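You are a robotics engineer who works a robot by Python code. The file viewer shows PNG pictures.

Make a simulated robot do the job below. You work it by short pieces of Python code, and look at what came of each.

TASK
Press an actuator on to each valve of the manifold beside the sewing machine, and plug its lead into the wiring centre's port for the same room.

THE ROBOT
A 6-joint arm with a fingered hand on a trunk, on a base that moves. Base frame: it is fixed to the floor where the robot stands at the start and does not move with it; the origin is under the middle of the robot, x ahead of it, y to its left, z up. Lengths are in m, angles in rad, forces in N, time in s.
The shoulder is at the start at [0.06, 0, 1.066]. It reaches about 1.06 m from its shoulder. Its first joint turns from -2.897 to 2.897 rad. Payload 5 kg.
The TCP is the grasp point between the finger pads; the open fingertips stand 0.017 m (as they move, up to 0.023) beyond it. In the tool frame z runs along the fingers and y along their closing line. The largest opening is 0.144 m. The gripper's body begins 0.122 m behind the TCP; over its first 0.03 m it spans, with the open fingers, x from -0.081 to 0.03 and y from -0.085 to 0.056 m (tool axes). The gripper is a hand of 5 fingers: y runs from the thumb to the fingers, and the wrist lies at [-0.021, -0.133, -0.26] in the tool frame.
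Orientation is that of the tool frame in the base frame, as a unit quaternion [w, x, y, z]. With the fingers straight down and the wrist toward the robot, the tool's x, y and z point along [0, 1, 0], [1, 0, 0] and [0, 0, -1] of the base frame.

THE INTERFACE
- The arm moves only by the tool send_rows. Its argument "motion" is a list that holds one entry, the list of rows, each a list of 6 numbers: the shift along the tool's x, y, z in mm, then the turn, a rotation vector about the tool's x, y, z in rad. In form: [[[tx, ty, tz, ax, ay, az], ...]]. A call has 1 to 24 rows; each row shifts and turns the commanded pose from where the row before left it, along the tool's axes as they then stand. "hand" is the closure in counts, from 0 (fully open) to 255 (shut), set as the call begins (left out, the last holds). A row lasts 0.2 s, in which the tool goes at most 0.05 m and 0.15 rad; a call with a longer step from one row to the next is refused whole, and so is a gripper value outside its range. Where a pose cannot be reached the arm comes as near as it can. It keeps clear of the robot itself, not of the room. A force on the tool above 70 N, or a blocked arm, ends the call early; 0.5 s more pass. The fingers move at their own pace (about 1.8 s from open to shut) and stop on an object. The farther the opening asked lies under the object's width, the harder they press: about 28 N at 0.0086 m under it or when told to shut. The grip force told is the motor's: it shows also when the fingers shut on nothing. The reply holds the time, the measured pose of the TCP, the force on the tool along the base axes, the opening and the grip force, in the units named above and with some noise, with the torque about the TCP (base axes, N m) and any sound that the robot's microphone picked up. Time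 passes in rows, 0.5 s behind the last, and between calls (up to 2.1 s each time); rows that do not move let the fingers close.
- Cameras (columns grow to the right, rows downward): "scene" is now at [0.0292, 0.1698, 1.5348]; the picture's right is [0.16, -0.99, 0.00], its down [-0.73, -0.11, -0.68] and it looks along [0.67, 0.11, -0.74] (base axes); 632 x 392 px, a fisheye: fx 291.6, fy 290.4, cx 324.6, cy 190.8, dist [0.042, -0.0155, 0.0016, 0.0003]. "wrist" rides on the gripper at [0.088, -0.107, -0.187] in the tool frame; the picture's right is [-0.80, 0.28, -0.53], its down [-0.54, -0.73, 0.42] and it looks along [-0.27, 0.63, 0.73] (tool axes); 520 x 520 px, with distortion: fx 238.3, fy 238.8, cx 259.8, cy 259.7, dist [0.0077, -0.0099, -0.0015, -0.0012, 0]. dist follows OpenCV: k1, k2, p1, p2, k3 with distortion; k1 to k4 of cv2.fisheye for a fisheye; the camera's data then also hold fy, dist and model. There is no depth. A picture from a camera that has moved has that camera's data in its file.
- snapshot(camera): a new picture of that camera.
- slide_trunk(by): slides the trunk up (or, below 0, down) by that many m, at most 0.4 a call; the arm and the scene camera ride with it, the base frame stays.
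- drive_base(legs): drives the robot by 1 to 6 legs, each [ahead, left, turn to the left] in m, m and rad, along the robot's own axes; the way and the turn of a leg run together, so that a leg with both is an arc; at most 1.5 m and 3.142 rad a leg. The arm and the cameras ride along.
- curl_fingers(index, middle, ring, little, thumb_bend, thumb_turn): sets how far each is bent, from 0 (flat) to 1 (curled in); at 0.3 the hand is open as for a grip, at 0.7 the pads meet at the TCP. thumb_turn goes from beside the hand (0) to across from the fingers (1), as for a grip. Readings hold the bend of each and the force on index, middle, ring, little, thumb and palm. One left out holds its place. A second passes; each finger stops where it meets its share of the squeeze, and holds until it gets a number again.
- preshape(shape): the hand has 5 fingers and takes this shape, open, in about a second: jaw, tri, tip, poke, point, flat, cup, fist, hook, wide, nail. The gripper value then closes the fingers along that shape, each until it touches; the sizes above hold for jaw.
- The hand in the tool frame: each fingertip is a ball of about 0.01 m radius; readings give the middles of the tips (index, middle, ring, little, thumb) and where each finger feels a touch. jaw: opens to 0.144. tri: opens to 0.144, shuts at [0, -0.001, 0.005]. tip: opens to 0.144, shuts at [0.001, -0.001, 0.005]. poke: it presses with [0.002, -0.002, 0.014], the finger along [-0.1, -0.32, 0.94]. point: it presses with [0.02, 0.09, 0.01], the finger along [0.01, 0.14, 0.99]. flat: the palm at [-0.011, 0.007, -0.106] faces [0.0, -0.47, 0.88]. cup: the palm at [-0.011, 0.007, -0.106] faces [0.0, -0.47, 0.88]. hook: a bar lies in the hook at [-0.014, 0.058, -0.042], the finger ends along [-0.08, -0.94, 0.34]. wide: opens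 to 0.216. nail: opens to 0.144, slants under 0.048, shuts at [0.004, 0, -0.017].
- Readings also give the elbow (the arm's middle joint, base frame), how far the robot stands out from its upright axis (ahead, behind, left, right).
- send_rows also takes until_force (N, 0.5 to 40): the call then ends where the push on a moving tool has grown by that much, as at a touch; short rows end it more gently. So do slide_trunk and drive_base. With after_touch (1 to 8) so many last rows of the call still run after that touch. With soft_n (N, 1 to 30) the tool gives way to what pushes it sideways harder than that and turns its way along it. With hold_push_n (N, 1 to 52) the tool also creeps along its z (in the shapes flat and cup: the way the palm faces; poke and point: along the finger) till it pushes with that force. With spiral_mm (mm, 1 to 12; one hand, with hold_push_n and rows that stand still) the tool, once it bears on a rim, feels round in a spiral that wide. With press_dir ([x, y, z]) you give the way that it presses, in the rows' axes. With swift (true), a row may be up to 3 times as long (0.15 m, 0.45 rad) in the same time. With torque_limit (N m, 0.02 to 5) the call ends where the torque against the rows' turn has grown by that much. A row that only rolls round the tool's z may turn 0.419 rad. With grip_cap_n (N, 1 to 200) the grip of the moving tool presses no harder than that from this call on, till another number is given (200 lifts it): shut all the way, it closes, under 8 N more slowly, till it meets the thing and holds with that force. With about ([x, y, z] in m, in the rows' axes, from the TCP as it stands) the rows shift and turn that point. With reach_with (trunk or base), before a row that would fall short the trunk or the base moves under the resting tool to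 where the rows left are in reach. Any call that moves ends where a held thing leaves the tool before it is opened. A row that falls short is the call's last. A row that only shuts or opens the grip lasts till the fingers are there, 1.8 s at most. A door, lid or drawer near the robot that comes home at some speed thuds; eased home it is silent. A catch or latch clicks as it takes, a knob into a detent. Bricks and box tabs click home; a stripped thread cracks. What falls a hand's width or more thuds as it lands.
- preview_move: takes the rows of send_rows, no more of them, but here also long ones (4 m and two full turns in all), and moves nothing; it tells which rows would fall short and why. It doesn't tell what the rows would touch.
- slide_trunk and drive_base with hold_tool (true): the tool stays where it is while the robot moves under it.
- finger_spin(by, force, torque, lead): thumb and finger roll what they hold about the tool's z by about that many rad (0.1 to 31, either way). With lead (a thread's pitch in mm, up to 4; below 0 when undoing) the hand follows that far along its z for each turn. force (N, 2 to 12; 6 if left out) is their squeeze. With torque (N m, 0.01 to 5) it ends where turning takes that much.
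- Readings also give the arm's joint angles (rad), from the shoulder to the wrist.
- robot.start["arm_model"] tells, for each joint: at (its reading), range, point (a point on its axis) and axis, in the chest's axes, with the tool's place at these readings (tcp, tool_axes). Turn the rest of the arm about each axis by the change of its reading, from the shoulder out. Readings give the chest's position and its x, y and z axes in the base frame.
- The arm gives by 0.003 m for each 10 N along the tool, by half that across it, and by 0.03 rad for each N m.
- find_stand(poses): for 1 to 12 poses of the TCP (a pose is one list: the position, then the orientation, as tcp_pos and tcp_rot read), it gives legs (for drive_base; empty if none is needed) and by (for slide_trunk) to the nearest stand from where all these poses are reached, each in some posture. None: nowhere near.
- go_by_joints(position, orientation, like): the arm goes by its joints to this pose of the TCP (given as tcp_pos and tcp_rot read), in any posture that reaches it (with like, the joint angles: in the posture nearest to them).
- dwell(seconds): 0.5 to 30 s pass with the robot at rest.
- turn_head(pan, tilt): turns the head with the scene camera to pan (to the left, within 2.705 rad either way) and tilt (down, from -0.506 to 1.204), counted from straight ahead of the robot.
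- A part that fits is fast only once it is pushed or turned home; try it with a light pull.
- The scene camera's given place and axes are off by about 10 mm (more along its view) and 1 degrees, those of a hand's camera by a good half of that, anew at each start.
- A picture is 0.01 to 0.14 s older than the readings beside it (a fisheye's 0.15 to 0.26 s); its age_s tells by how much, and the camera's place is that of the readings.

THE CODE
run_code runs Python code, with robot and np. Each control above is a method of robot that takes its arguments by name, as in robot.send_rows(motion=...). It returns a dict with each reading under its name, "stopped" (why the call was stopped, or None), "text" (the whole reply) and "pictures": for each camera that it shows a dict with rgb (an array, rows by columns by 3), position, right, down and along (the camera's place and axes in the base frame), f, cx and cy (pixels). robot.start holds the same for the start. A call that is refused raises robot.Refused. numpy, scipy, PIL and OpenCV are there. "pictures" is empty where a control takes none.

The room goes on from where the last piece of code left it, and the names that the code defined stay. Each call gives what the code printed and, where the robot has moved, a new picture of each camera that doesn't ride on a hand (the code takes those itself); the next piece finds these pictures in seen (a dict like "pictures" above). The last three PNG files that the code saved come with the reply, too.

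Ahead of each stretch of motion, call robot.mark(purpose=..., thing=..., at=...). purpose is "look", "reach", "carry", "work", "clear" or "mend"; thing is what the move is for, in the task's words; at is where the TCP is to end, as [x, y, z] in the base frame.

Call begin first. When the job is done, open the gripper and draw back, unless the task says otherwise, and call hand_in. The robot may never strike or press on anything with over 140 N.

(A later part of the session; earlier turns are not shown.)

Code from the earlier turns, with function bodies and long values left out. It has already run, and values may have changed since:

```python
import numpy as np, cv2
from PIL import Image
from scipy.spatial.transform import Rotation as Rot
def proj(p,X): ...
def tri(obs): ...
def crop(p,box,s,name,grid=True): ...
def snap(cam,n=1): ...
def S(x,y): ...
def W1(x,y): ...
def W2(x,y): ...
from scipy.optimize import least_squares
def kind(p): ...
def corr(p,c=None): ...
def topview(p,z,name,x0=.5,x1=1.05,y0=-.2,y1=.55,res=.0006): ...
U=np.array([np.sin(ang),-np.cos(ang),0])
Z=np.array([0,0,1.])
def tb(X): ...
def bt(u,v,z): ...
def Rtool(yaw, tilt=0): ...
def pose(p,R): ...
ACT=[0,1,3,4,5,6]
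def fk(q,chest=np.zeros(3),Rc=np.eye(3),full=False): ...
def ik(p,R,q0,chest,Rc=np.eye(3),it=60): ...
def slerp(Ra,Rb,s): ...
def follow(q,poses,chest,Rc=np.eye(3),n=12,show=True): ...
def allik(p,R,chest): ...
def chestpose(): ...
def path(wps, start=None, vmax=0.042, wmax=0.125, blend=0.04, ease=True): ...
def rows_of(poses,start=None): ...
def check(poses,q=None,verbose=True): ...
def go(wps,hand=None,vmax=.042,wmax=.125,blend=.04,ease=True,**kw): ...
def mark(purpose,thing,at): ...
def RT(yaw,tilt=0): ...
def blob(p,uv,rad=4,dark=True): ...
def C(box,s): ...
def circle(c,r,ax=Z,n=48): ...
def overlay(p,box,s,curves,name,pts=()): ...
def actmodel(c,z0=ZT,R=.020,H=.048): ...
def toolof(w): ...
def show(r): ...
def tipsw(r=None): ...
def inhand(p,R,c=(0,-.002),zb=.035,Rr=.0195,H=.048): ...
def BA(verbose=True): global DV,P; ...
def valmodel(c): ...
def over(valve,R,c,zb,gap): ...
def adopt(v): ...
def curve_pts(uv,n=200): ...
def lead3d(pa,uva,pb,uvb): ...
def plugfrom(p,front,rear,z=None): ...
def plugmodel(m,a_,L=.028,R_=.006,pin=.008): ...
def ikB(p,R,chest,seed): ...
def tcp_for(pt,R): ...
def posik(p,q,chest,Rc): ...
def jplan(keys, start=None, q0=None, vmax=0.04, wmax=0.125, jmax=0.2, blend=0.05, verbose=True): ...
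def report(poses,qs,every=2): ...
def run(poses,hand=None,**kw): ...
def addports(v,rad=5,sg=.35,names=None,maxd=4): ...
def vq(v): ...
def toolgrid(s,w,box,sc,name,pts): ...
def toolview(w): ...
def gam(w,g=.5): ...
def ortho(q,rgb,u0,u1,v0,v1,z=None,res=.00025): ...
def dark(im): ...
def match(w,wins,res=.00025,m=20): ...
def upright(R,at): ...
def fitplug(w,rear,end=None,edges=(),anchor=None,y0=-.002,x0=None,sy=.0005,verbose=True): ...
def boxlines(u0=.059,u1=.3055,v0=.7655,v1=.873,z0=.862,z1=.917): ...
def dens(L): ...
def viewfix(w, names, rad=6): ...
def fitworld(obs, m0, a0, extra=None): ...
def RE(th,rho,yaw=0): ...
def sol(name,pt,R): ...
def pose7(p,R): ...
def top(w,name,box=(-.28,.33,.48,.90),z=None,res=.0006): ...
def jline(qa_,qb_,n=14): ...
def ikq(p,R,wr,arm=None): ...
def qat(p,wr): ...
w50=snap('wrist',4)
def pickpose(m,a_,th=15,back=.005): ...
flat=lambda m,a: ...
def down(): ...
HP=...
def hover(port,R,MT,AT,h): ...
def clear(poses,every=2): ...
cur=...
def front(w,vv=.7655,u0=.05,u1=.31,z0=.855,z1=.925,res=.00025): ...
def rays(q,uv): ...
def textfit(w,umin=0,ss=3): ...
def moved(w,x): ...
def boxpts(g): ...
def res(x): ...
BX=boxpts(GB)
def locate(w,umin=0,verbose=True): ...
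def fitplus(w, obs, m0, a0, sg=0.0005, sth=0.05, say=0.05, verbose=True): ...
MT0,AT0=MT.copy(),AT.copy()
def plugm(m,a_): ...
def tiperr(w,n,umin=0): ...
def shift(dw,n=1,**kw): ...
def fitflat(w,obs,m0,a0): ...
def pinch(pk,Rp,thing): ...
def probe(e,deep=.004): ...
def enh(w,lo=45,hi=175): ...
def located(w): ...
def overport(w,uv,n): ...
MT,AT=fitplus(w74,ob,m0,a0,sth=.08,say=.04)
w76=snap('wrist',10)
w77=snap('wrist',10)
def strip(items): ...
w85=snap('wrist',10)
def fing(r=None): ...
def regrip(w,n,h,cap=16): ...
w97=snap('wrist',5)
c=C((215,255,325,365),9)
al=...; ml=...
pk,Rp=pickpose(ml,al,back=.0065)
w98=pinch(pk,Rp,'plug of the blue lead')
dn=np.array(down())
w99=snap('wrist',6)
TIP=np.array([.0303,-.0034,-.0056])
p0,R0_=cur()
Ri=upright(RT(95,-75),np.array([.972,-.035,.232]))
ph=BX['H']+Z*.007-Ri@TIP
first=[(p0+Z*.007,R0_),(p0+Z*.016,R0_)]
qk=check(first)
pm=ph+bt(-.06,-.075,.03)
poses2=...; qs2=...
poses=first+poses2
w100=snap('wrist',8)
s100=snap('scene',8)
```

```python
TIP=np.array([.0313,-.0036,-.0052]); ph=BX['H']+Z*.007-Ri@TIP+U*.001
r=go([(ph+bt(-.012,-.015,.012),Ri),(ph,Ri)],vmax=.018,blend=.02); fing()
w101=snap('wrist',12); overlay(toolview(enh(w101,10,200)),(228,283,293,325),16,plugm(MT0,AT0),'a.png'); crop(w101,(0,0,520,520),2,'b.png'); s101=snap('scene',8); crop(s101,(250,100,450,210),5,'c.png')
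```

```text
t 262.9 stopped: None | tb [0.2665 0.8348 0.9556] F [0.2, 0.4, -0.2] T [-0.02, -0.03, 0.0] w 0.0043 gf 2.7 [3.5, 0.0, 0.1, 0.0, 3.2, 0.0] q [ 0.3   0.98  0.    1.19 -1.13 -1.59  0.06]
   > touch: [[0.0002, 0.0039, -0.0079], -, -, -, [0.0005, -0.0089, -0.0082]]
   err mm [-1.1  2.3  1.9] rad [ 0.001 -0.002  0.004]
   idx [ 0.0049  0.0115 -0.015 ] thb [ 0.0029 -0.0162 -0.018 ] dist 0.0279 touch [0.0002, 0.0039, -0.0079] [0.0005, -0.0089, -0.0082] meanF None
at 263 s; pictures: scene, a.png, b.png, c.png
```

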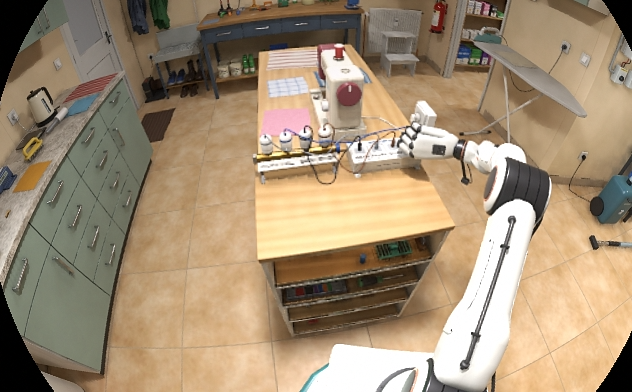

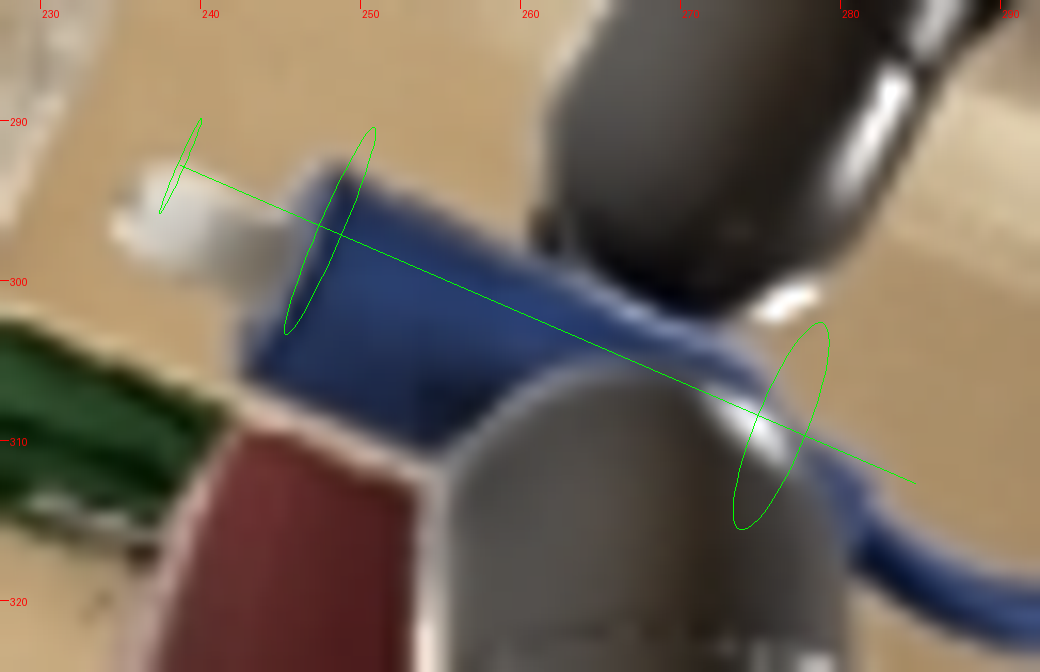

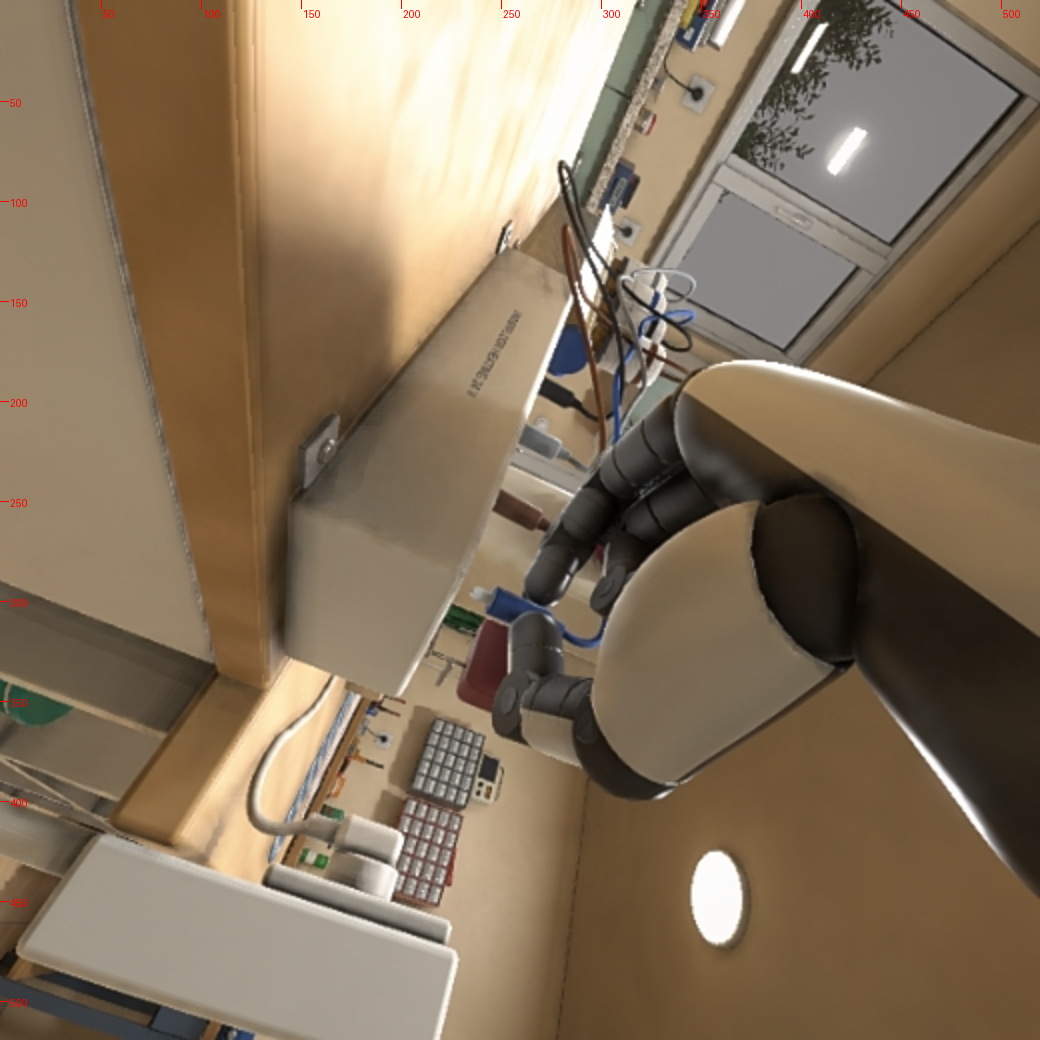

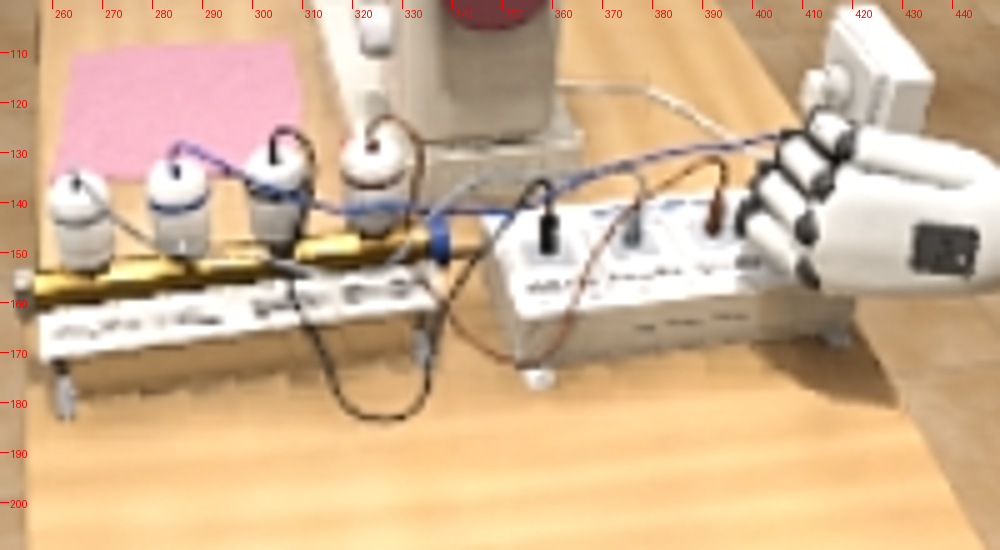

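```python
c=C((228,283,293,325),16)
ob=[('front',c(288,266)),('tip',c(122,205)),('end',c(863,522)),('edge',c(340,160)),('edge',c(520,240)),('edge',c(700,325)),('edge',c(245,378)),('edge',c(430,458))]
m0=np.array([.0098,-.0024,-.010]); a0=np.array([.975,-.045,.21])
MT,AT=fitplus(w101,ob,m0,a0,sth=.08,say=.04); TIP=MT+AT*.0218
e0=tiperr(w101,'H')
MEANC=bt(-.0013,0,.0002)
def locate(w,umin=0,verbose=True):
    a,b,f,x=textfit(w,umin)
    s=least_squares(lambda y:np.r_[(proj(moved(w,y),BX['L'])-a)/.25,(proj(moved(w,y),BX['R'])-b)/.25,(y[:3]-MEANC)/.0008,y[3:]/.0012],np.zeros(6),x_scale=.001); y=s.x
    if verbose: print('   locate fit %.2f'%f,(tb(y[:3])*1000).round(1),(y[3:]*1000).round(1))
    p,R=toolof(w); q=corr(w); Rr=Rot.from_rotvec(y[3:]).as_matrix()
    return q['position']+y[:3]+Rr@(p-q['position']),Rr@R
e=tiperr(w101,'H')
strip([('B',w101,'B'),('K',w101,'K'),('S',w101,'S'),('H',w101,'H')])
import shutil; shutil.copy('a.png','b.png')
strip([('B',w100,'B'),('K',w100,'K'),('S',w100,'S')])
```

```text
m [ 0.0095 -0.003  -0.009 ] theta 13.6 ay -0.028 tip [ 0.0307 -0.0036 -0.0039] [-1.1 -0.   2.1 -0.5 -0.3 -1.3  1.9  1.6  0.4  1.2  1.4 -1.3  0.3  0.4]
   locate fit 0.19 [-0.8 -0.5 -0.2] [-0.2 -0.   0. ]
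   tip-port mm [-2.5  0.8  8.9] axis [-0.007  0.004 -1.   ]
   locate fit 0.19 [-1.4 -0.1 -0.3] [-0.3  0.   0. ]
   tip-port mm [-3.1  1.1  8.8] axis [-0.007  0.004 -1.   ]
at 263 s; pictures: b.png, a.png
```

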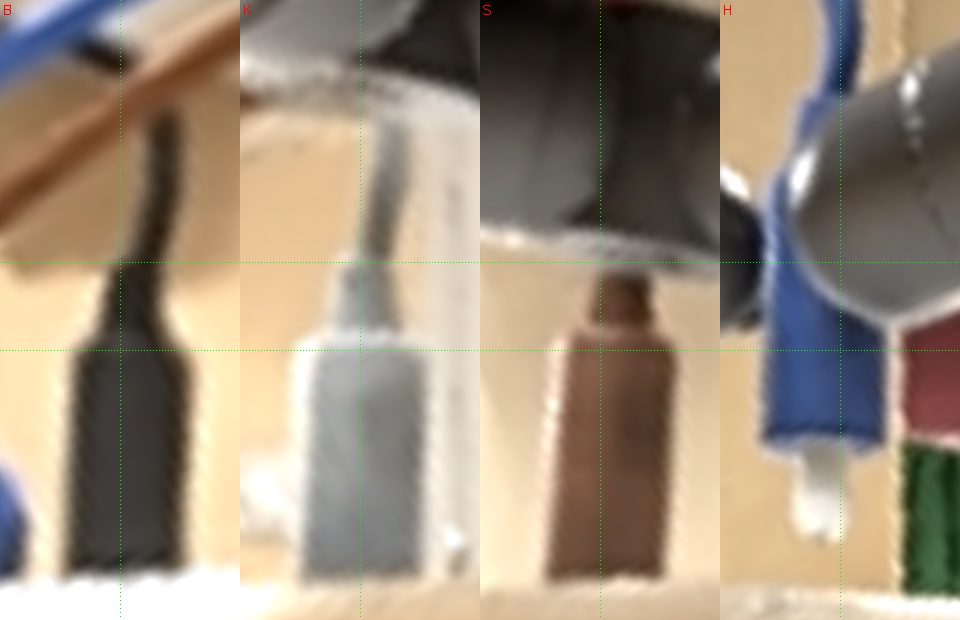

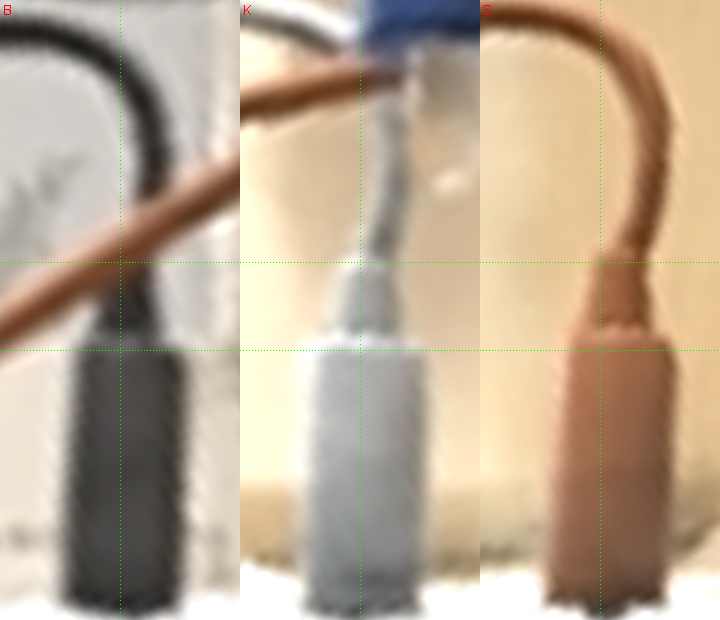

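```python
e=bt(-.0028,.0010,.0086)
mark('work','plug of the blue lead',cur()[0]-e-Z*.012)
probe(e,deep=.0022)
w102=snap('wrist',10); e=tiperr(w102,'H'); strip([('brown mouth',w85,'S'),('101',w101,'H'),('102',w102,'H')]); overlay(toolview(enh(w102,10,200)),(228,283,293,325),16,plugm(MT,AT),'b.png')
```

```text
t 264.9 stopped: stopped in row 6: the force on the tool changed by as much as was asked; the commanded pose now lies on the row's line, as far along as the tool got | tb [0.2688 0.8333 0.9438] F [-1.2, 0.8, -1.0] T [0.04, -0.03, -0.02] w 0.0038 gf 4.4 [5.2, 0.0, 0.0, 0.0, 4.4, 0.1] q [ 0.3   1.    0.    1.19 -1.13 -1.59  0.04]
   > touch: [[0.0003, 0.0039, -0.0076], -, -, -, [-0.0022, -0.0083, -0.0075]]
   > stopped in row 6: the force on the tool changed by as much as was asked; the commanded pose now lies on the row's line, as far along as the tool got
   idx [ 0.0047  0.0117 -0.0149] thb [ 0.0029 -0.0162 -0.018 ] dist 0.0281 touch [0.0003, 0.0039, -0.0076] [-0.0022, -0.0083, -0.0075] meanF None
   locate fit 0.21 [-1.1  0.5  0.4] [ 0.  -0.1 -0.3]
   tip-port mm [-0.5  0.2 -2.2] axis [-0.008  0.003 -1.   ]
at 265 s; pictures: scene, a.png, b.png
```

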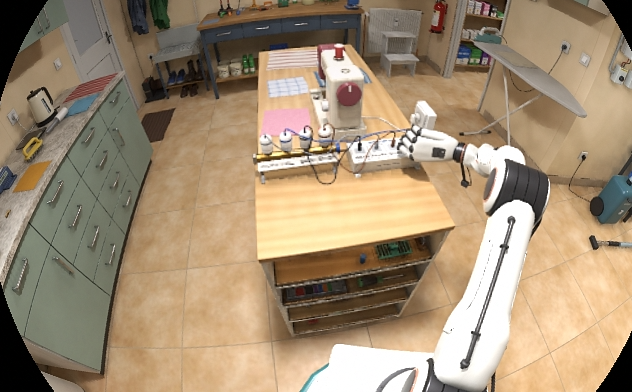

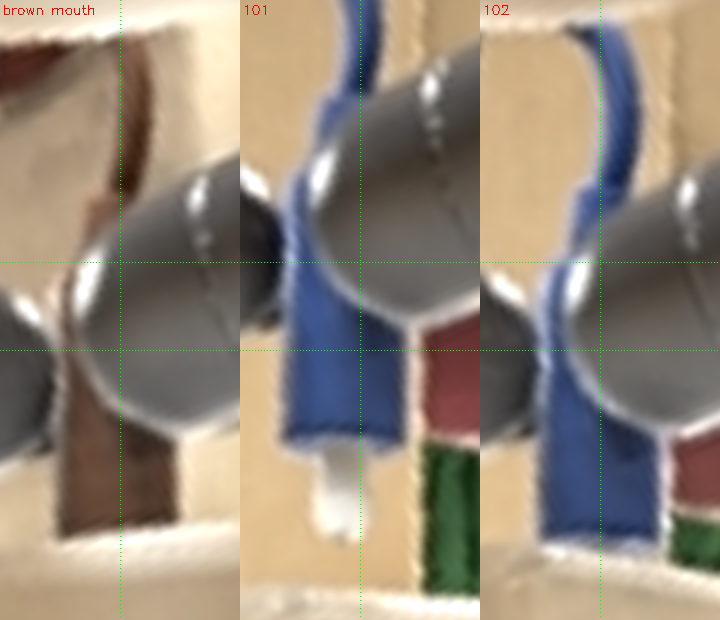

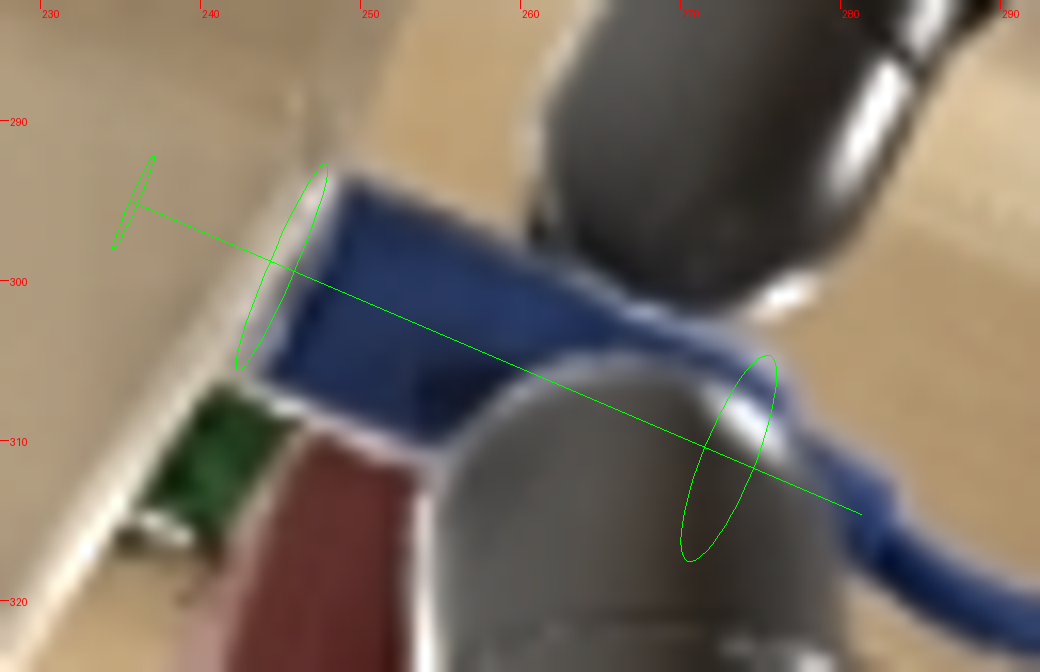

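```python
R=cur()[1]; dn=R.T@(-Z)
rows=[[float(x) for x in R.T@bt(.8,-1.0,0)+dn*.5]+[0,0,0]]+[[float(x) for x in dn*.8]+[0,0,0]]+[[float(x) for x in dn*2.1]+[0,0,0]]*4
r=show(robot.send_rows(motion=[rows],hand=255,grip_cap_n=28,until_force=18)); fing()
w103=snap('wrist',10); e=tiperr(w103,'H'); strip([('brown 76',w76,'S'),('102',w102,'H'),('103',w103,'H')])
```

```text
t 266.5 stopped: None | tb [0.2709 0.8331 0.9384] F [-2.0, 1.3, 9.4] T [-0.01, 0.1, -0.01] w 0.0022 gf 27.9 [26.4, 0.0, 0.0, 0.0, 23.4, 0.0] q [ 0.3   1.01  0.    1.18 -1.13 -1.6   0.04]
   > touch: [[-0.0011, 0.0033, -0.0083], -, -, -, [-0.0017, -0.0073, -0.0083]]
   idx [ 0.0055  0.0102 -0.0153] thb [ 0.0019 -0.0157 -0.0179] dist 0.0263 touch [-0.0011, 0.0033, -0.0083] [-0.0017, -0.0073, -0.0083] meanF None
   locate fit 0.21 [-1.8 -0.6  1.5] [ 0.4 -0.2  0.3]
   tip-port mm [ 0.9 -1.1 -6.6] axis [-0.006  0.008 -1.   ]
at 266 s; pictures: scene, a.png
```

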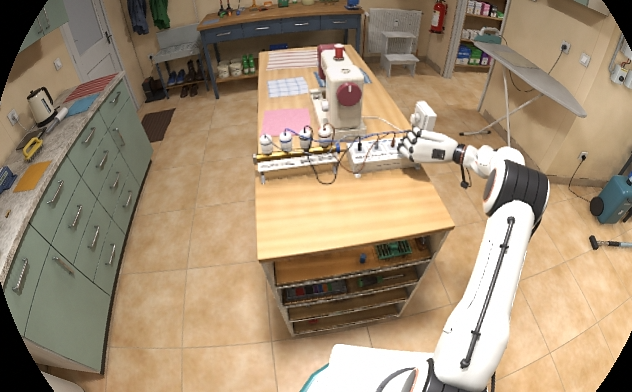

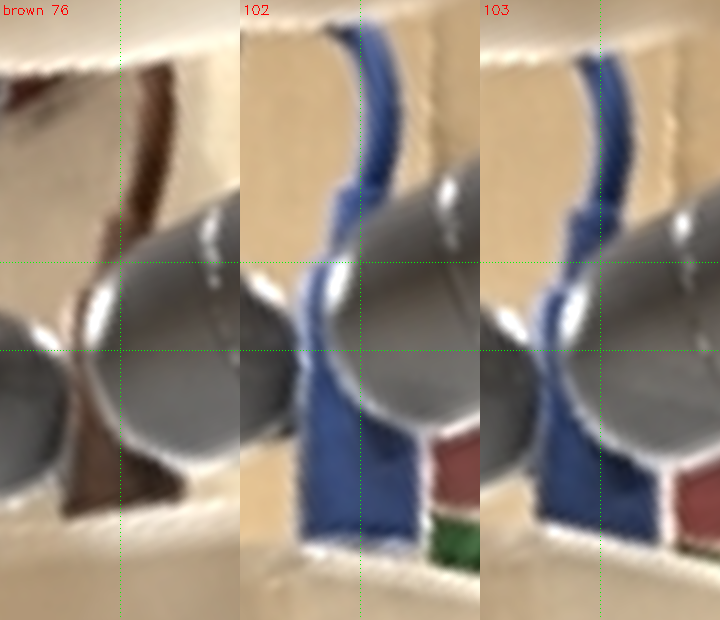

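```python
R=cur()[1]; dn=R.T@(-Z)
rows=[[float(x) for x in dn*2.4+R.T@bt(.1,0,0)]+[0,0,0]]*5+[[0]*6]
r=show(robot.send_rows(motion=[rows],until_force=17)); fing()
w104=snap('wrist',10); e=tiperr(w104,'H'); strip([('brown 77',w77,'S'),('103',w103,'H'),('104',w104,'H')])
```

```text
t 267.8 stopped: None | tb [0.2702 0.8343 0.9328] F [-0.8, 2.7, 19.0] T [-0.03, 0.21, -0.06] w 0.002 gf 27.5 [30.9, 0.0, 0.0, 0.0, 23.2, 0.0] q [ 0.3   1.03  0.    1.17 -1.13 -1.59  0.03]
   > touch: [[0.0008, 0.0051, -0.0098], -, -, -, [-0.0018, -0.0055, -0.0097]]
   > heard: snap
   idx [ 0.0055  0.0102 -0.0153] thb [ 0.001  -0.0136 -0.0177] dist 0.0243 touch [0.0008, 0.0051, -0.0098] [-0.0018, -0.0055, -0.0097] meanF None
   locate fit 0.25 [-1.3 -0.2  0.6] [-0.1 -0.1  0.1]
   tip-port mm [  0.7   0.8 -13.2] axis [-0.006  0.012 -1.   ]
at 268 s; pictures: scene, a.png
```

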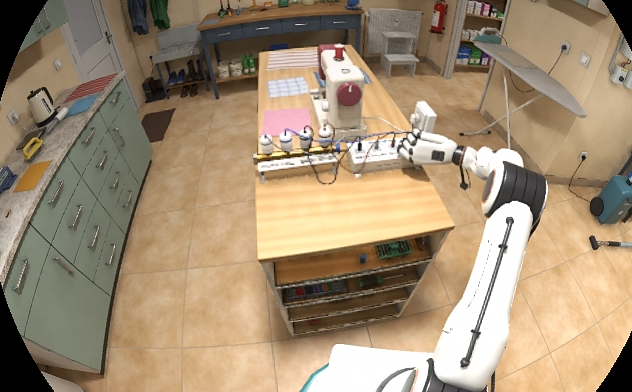

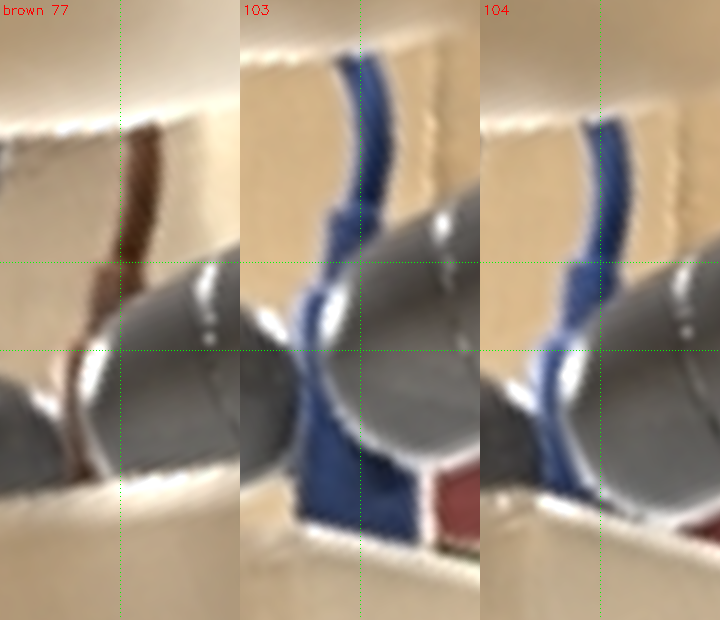

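```python
R=cur()[1]; up=R.T@Z
r=show(robot.send_rows(motion=[[[float(x) for x in up*k]+[0,0,0] for k in (2.7,2.7,2.7,2.4,2,2,0,0,0)]])); fing()
w105=snap('wrist',8); strip([('brown 77',w77,'S'),('104',w104,'H'),('105',w105,'H')])
```

```text
t 269.7 stopped: None | tb [0.2699 0.833  0.9349] F [3.5, 2.2, -5.1] T [0.11, -0.12, 0.0] w 0.0008 gf 27.6 [26.6, 0.1, 0.0, 0.0, 25.0, 0.0] q [ 0.3   1.01  0.    1.18 -1.13 -1.6   0.03]
   > mean force: [2.71, 2.58, -4.44]
   > touch: [[0.0046, 0.0043, -0.0088], -, -, -, [0.0051, -0.0072, -0.0089]]
   idx [ 0.0063  0.0119 -0.0147] thb [ 0.0023 -0.0136 -0.017 ] dist 0.0259 touch [0.0046, 0.0043, -0.0088] [0.0051, -0.0072, -0.0089] meanF [2.71, 2.58, -4.44]
at 270 s; pictures: scene, a.png
```

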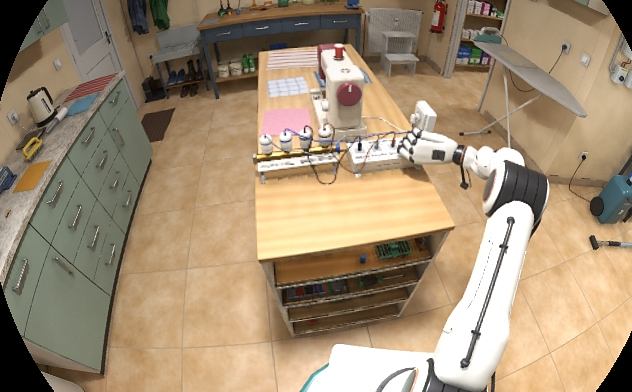

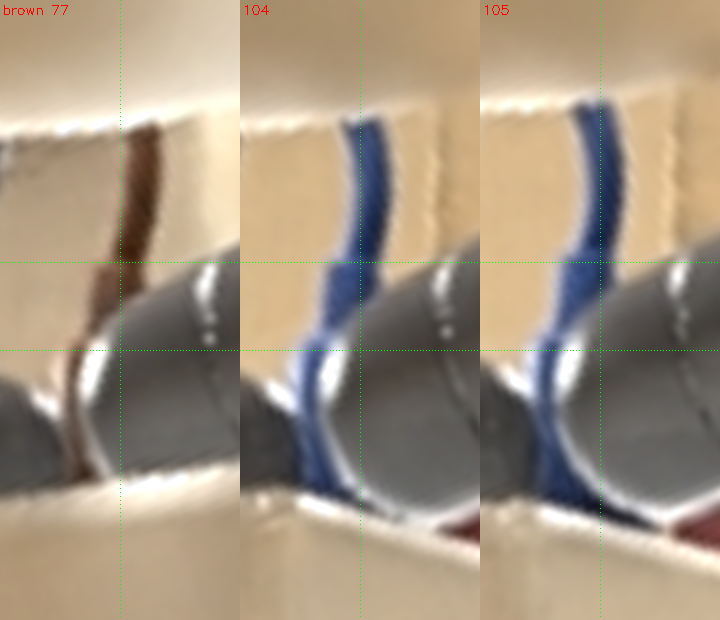

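```python
p0,R0_=cur(); pr=p0-R0_[:,2]*.075+Z*.016
mark('clear','plug of the blue lead',pr)
r=show(robot.send_rows(motion=[[[0]*6]],hand=208))
w106=snap('wrist',8)
p0,R0_=cur(); r=go([(p0-R0_[:,2]*.03+Z*.003,R0_),(pr,R0_)],blend=.02)
w107=snap('wrist',16); strip([(n,w107,n) for n in 'BKSH']); crop(w107,(130,90,350,340),4,'b.png'); s107=snap('scene',8); crop(s107,(250,100,450,210),5,'c.png')
```

```text
t 271.8 stopped: None | tb [0.2704 0.8326 0.9356] F [0.9, 0.0, 0.0] T [0.01, -0.02, 0.01] w 0.0273 gf 0.1 [0.0, 0.0, 0.0, 0.0, 0.0, 0.0] q [ 0.3   1.01  0.    1.18 -1.13 -1.6   0.04]
   > mean force: [-0.11, 0.38, -0.49]
t 273.1 stopped: None | tb [0.2787 0.7586 0.9699] F [0.2, -0.2, 0.2] T [-0.01, 0.01, 0.02] w 0.0273 gf 0.1 [0.0, 0.0, 0.0, 0.1, 0.0, 0.1] q [ 0.38  0.82  0.    1.45 -1.13 -1.67 -0.01]
   err mm [-1.1 -2.   1.7] rad [ 0.002 -0.001 -0.   ]
at 273 s; pictures: scene, a.png, b.png, c.png
```

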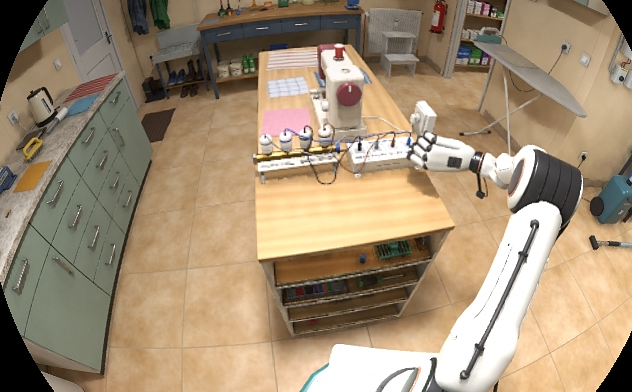

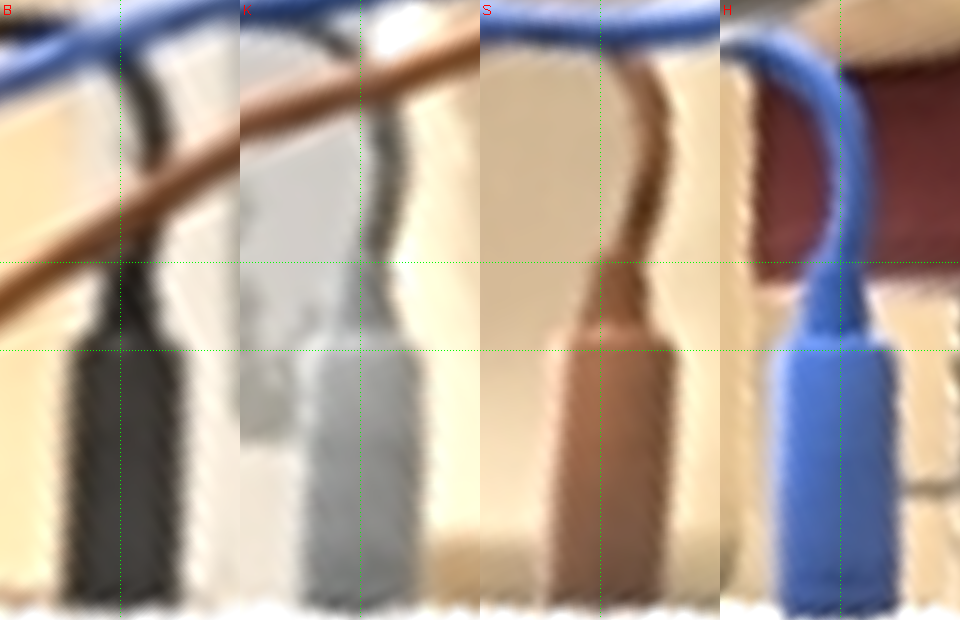

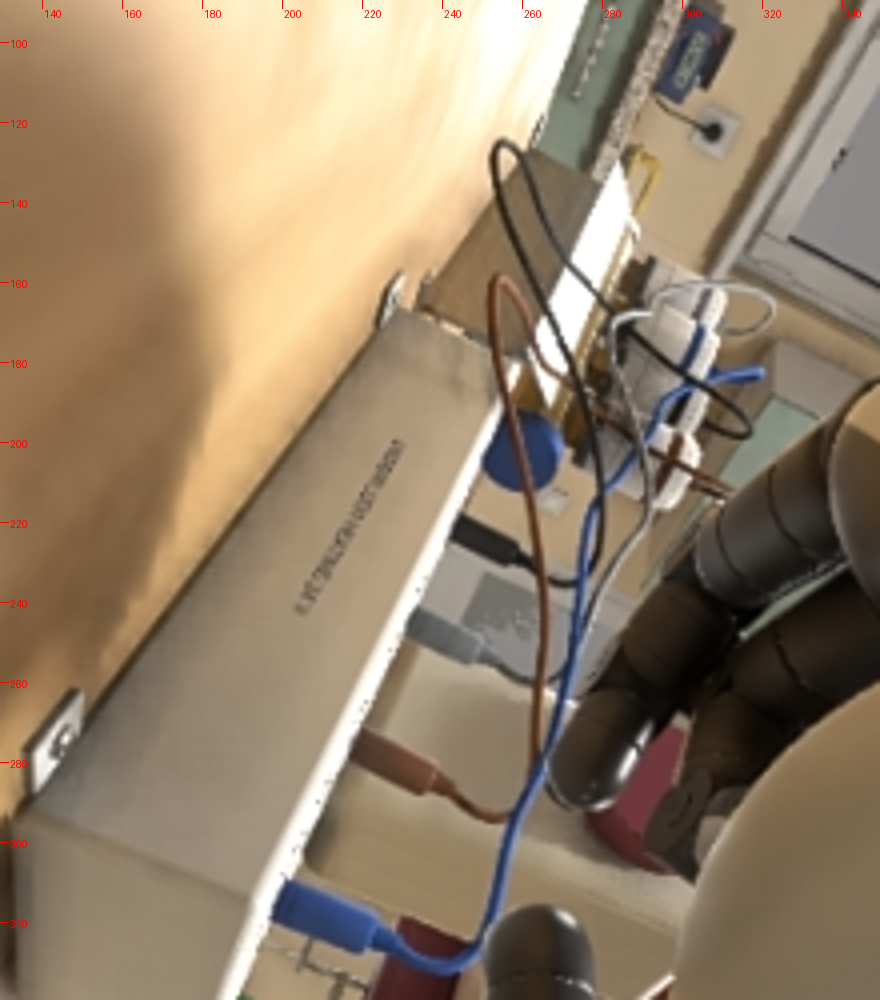

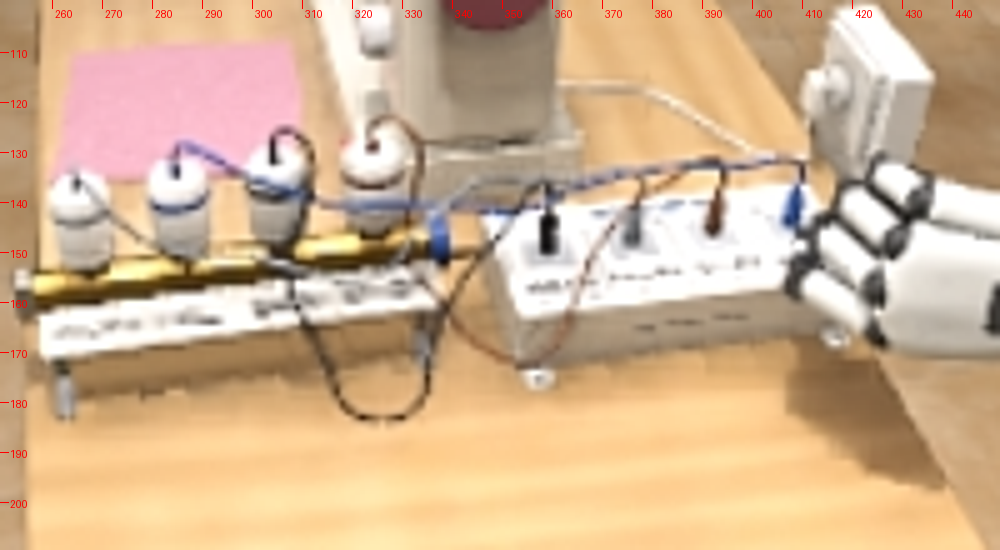

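```python
p0,R0_=cur(); pe=bt(.14,.56,1.04); qe=qat(pe,[-1.45,-.75,1.15]); Re_=fk(qe,*chestpose())[1]
poses,qs=jplan([(p0+bt(-.01,-.07,.035),None,None),(pe,Re_,[-1.45,-.75,1.15])],blend=.05)
pv=robot.preview_move(motion=[rows_of(poses)[:24]])['text']; print(pv[:80]); report(poses,qs,3)
if pv.startswith('every'):
    mark('clear','wiring centre',pe)
    r=run(poses[:3]) if False else None
    r=run(poses,hand=0)
    w108=snap('wrist',10); crop(w108,(0,0,520,520),2,'a.png'); s108=snap('scene',10); crop(s108,(250,100,450,210),5,'b.png')
```

```text
key 1 [ 0.2  -0.21  2.36 -1.45 -0.75  1.15] e0.0000
  rows 14 limits ok qmin [ 0.2  -0.21  1.45 -1.45 -1.68 -0.01] qmax [ 0.4   0.82  2.36 -1.13 -0.75  1.15]
every row is in reach
fingertips at the last pose, as now bent (base frame): [[0
    0 [0.278 0.753 0.973] x [-0.04 -0.26 -0.96] z [-0.08  0.96 -0.26] minz 0.930 maxv 0.767 [-1.14 -1.65  0.02]
    3 [0.272 0.71  0.994] x [-0.25 -0.44 -0.86] z [ 0.03  0.89 -0.46] minz 0.973 maxv 0.727 [-1.2  -1.48  0.23]
    6 [0.244 0.664 1.012] x [-0.49 -0.54 -0.68] z [ 0.09  0.75 -0.66] minz 0.980 maxv 0.702 [-1.27 -1.27  0.49]
    9 [0.197 0.617 1.024] x [-0.72 -0.51 -0.47] z [ 0.11  0.59 -0.8 ] minz 0.988 maxv 0.676 [-1.35 -1.04  0.79]
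    12 [0.148 0.568 1.038] x [-0.89 -0.36 -0.27] z [ 0.08  0.46 -0.88] minz 0.999 maxv 0.643 [-1.44 -0.79  1.1 ]
    13 [0.14 0.56 1.04] x [-0.91 -0.33 -0.25] z [ 0.08  0.45 -0.89] minz 1.001 maxv 0.637 [-1.45 -0.75  1.15]
t 277.0 stopped: None | tb [0.1408 0.5615 1.0383] F [0.7, -0.4, -0.3] T [0.0, 0.02, 0.02] w 0.1428 gf 0.1 [0.1, 0.1, 0.0, 0.0, 0.0, 0.0] q [ 0.2  -0.19  0.    2.36 -1.45 -0.75  1.14]
   err mm [ 1.6 -0.2 -1.7] rad [-0.006  0.002  0.007]
at 277 s; pictures: scene, a.png, b.png
```

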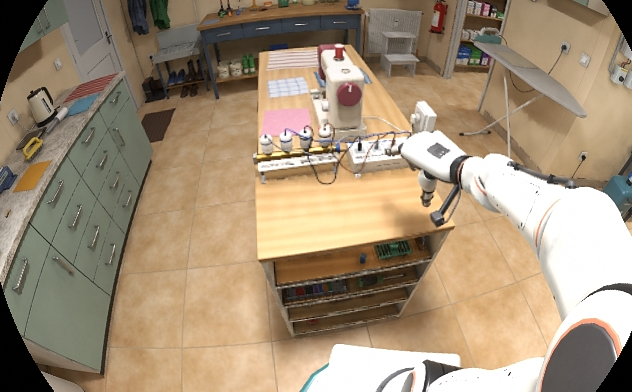

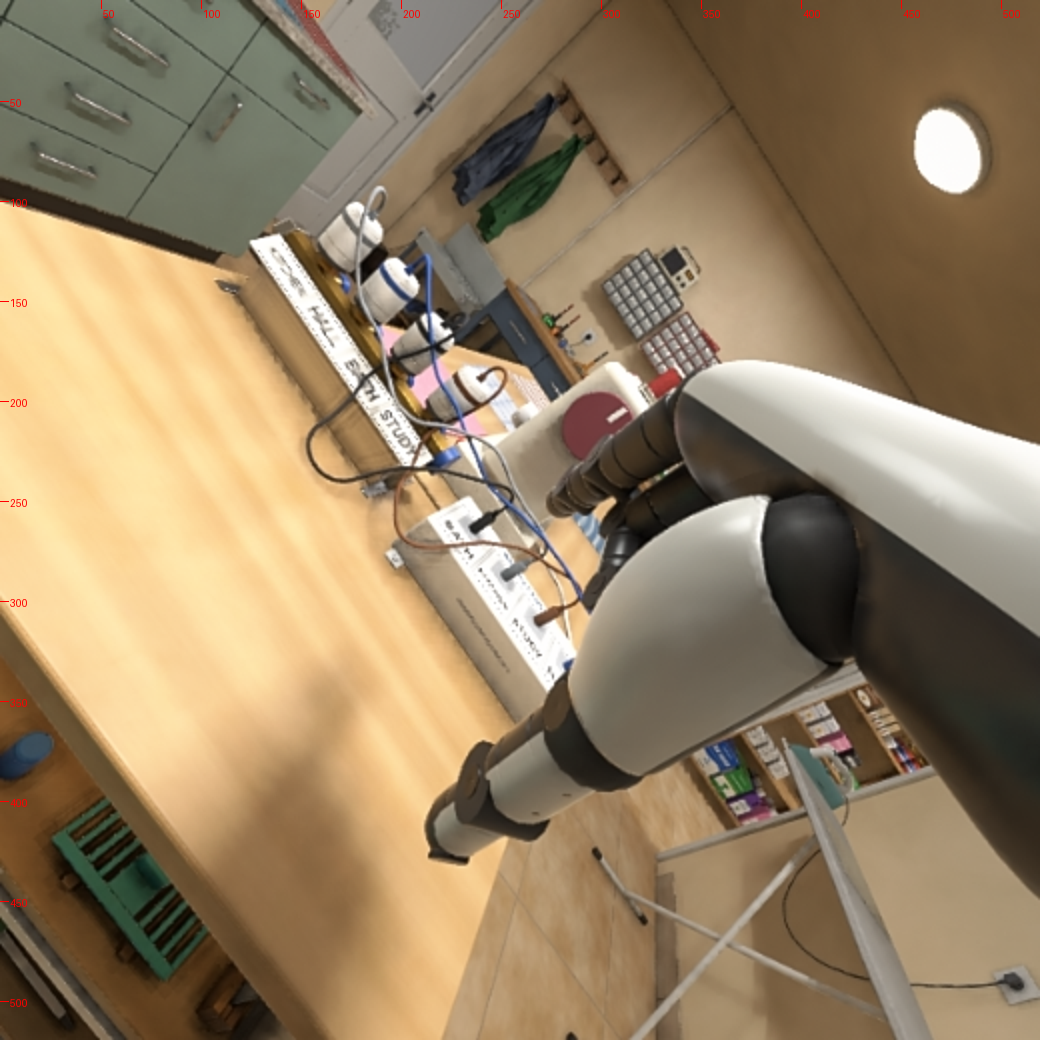

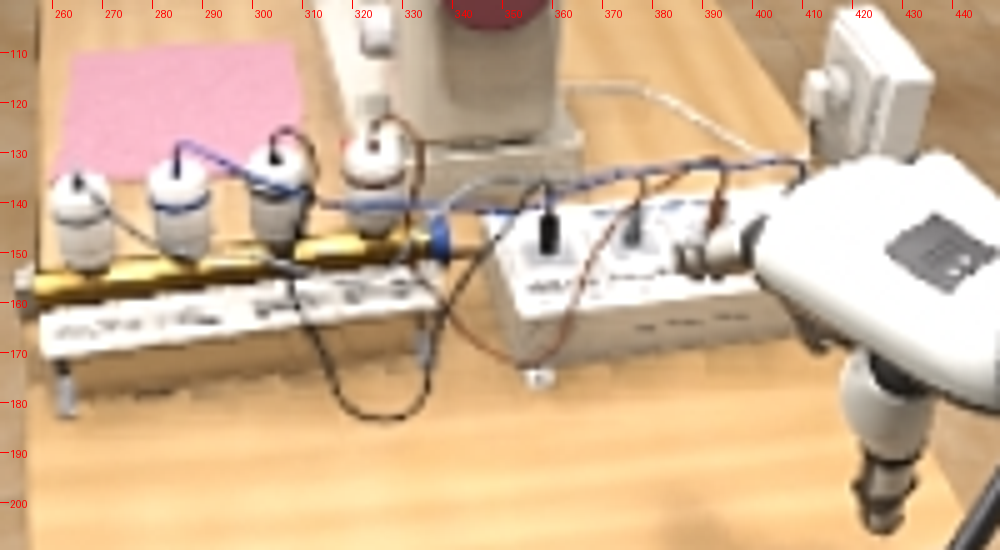

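```python
a=front(w50,.829,-.26,.32,.90,1.07,.00056); b=front(w108,.829,-.26,.32,.90,1.07,.00056)
for im in (a,b):
    y=int((1.07-1.012)/.00056); im[y,::4]=(0,255,0)
    for u in (-.212,-.150,-.087,-.025): im[::4,int((u+.26)/.00056)]=(0,255,0)
Image.fromarray(np.vstack([a,b])).save('a.png')
st=robot.start['pictures']['scene']['rgb']; now=s108['rgb']
Image.fromarray(np.hstack([cv2.resize(x[20:270,240:460],None,fx=2.4,fy=2.4,interpolation=cv2.INTER_CUBIC) for x in (st,now)])).save('b.png')
```

```text
at 277 s; pictures: a.png, b.png
```

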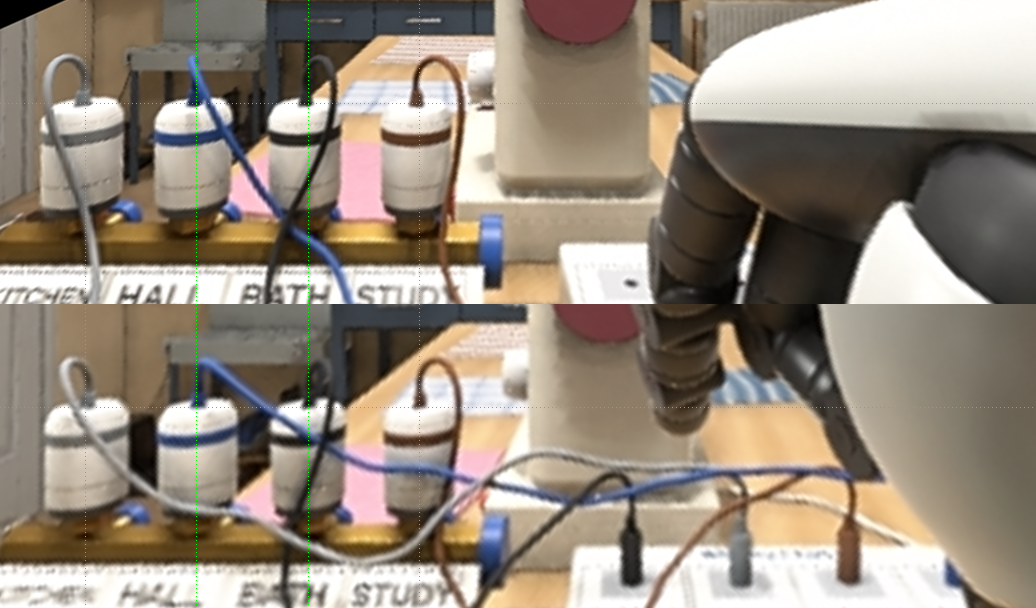

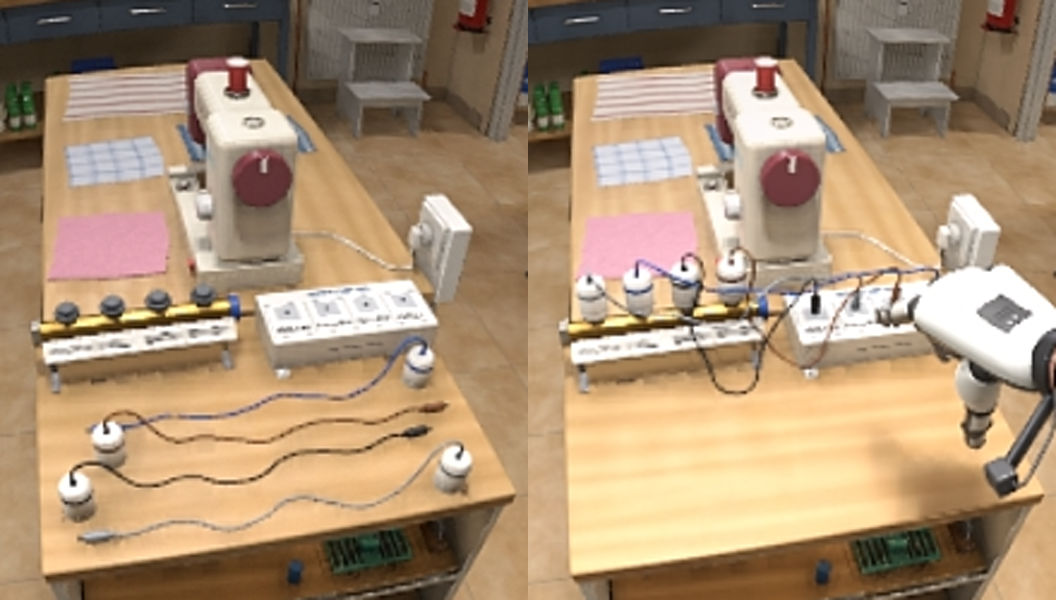

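Request:
hand_in()

```text
Handed in.
```

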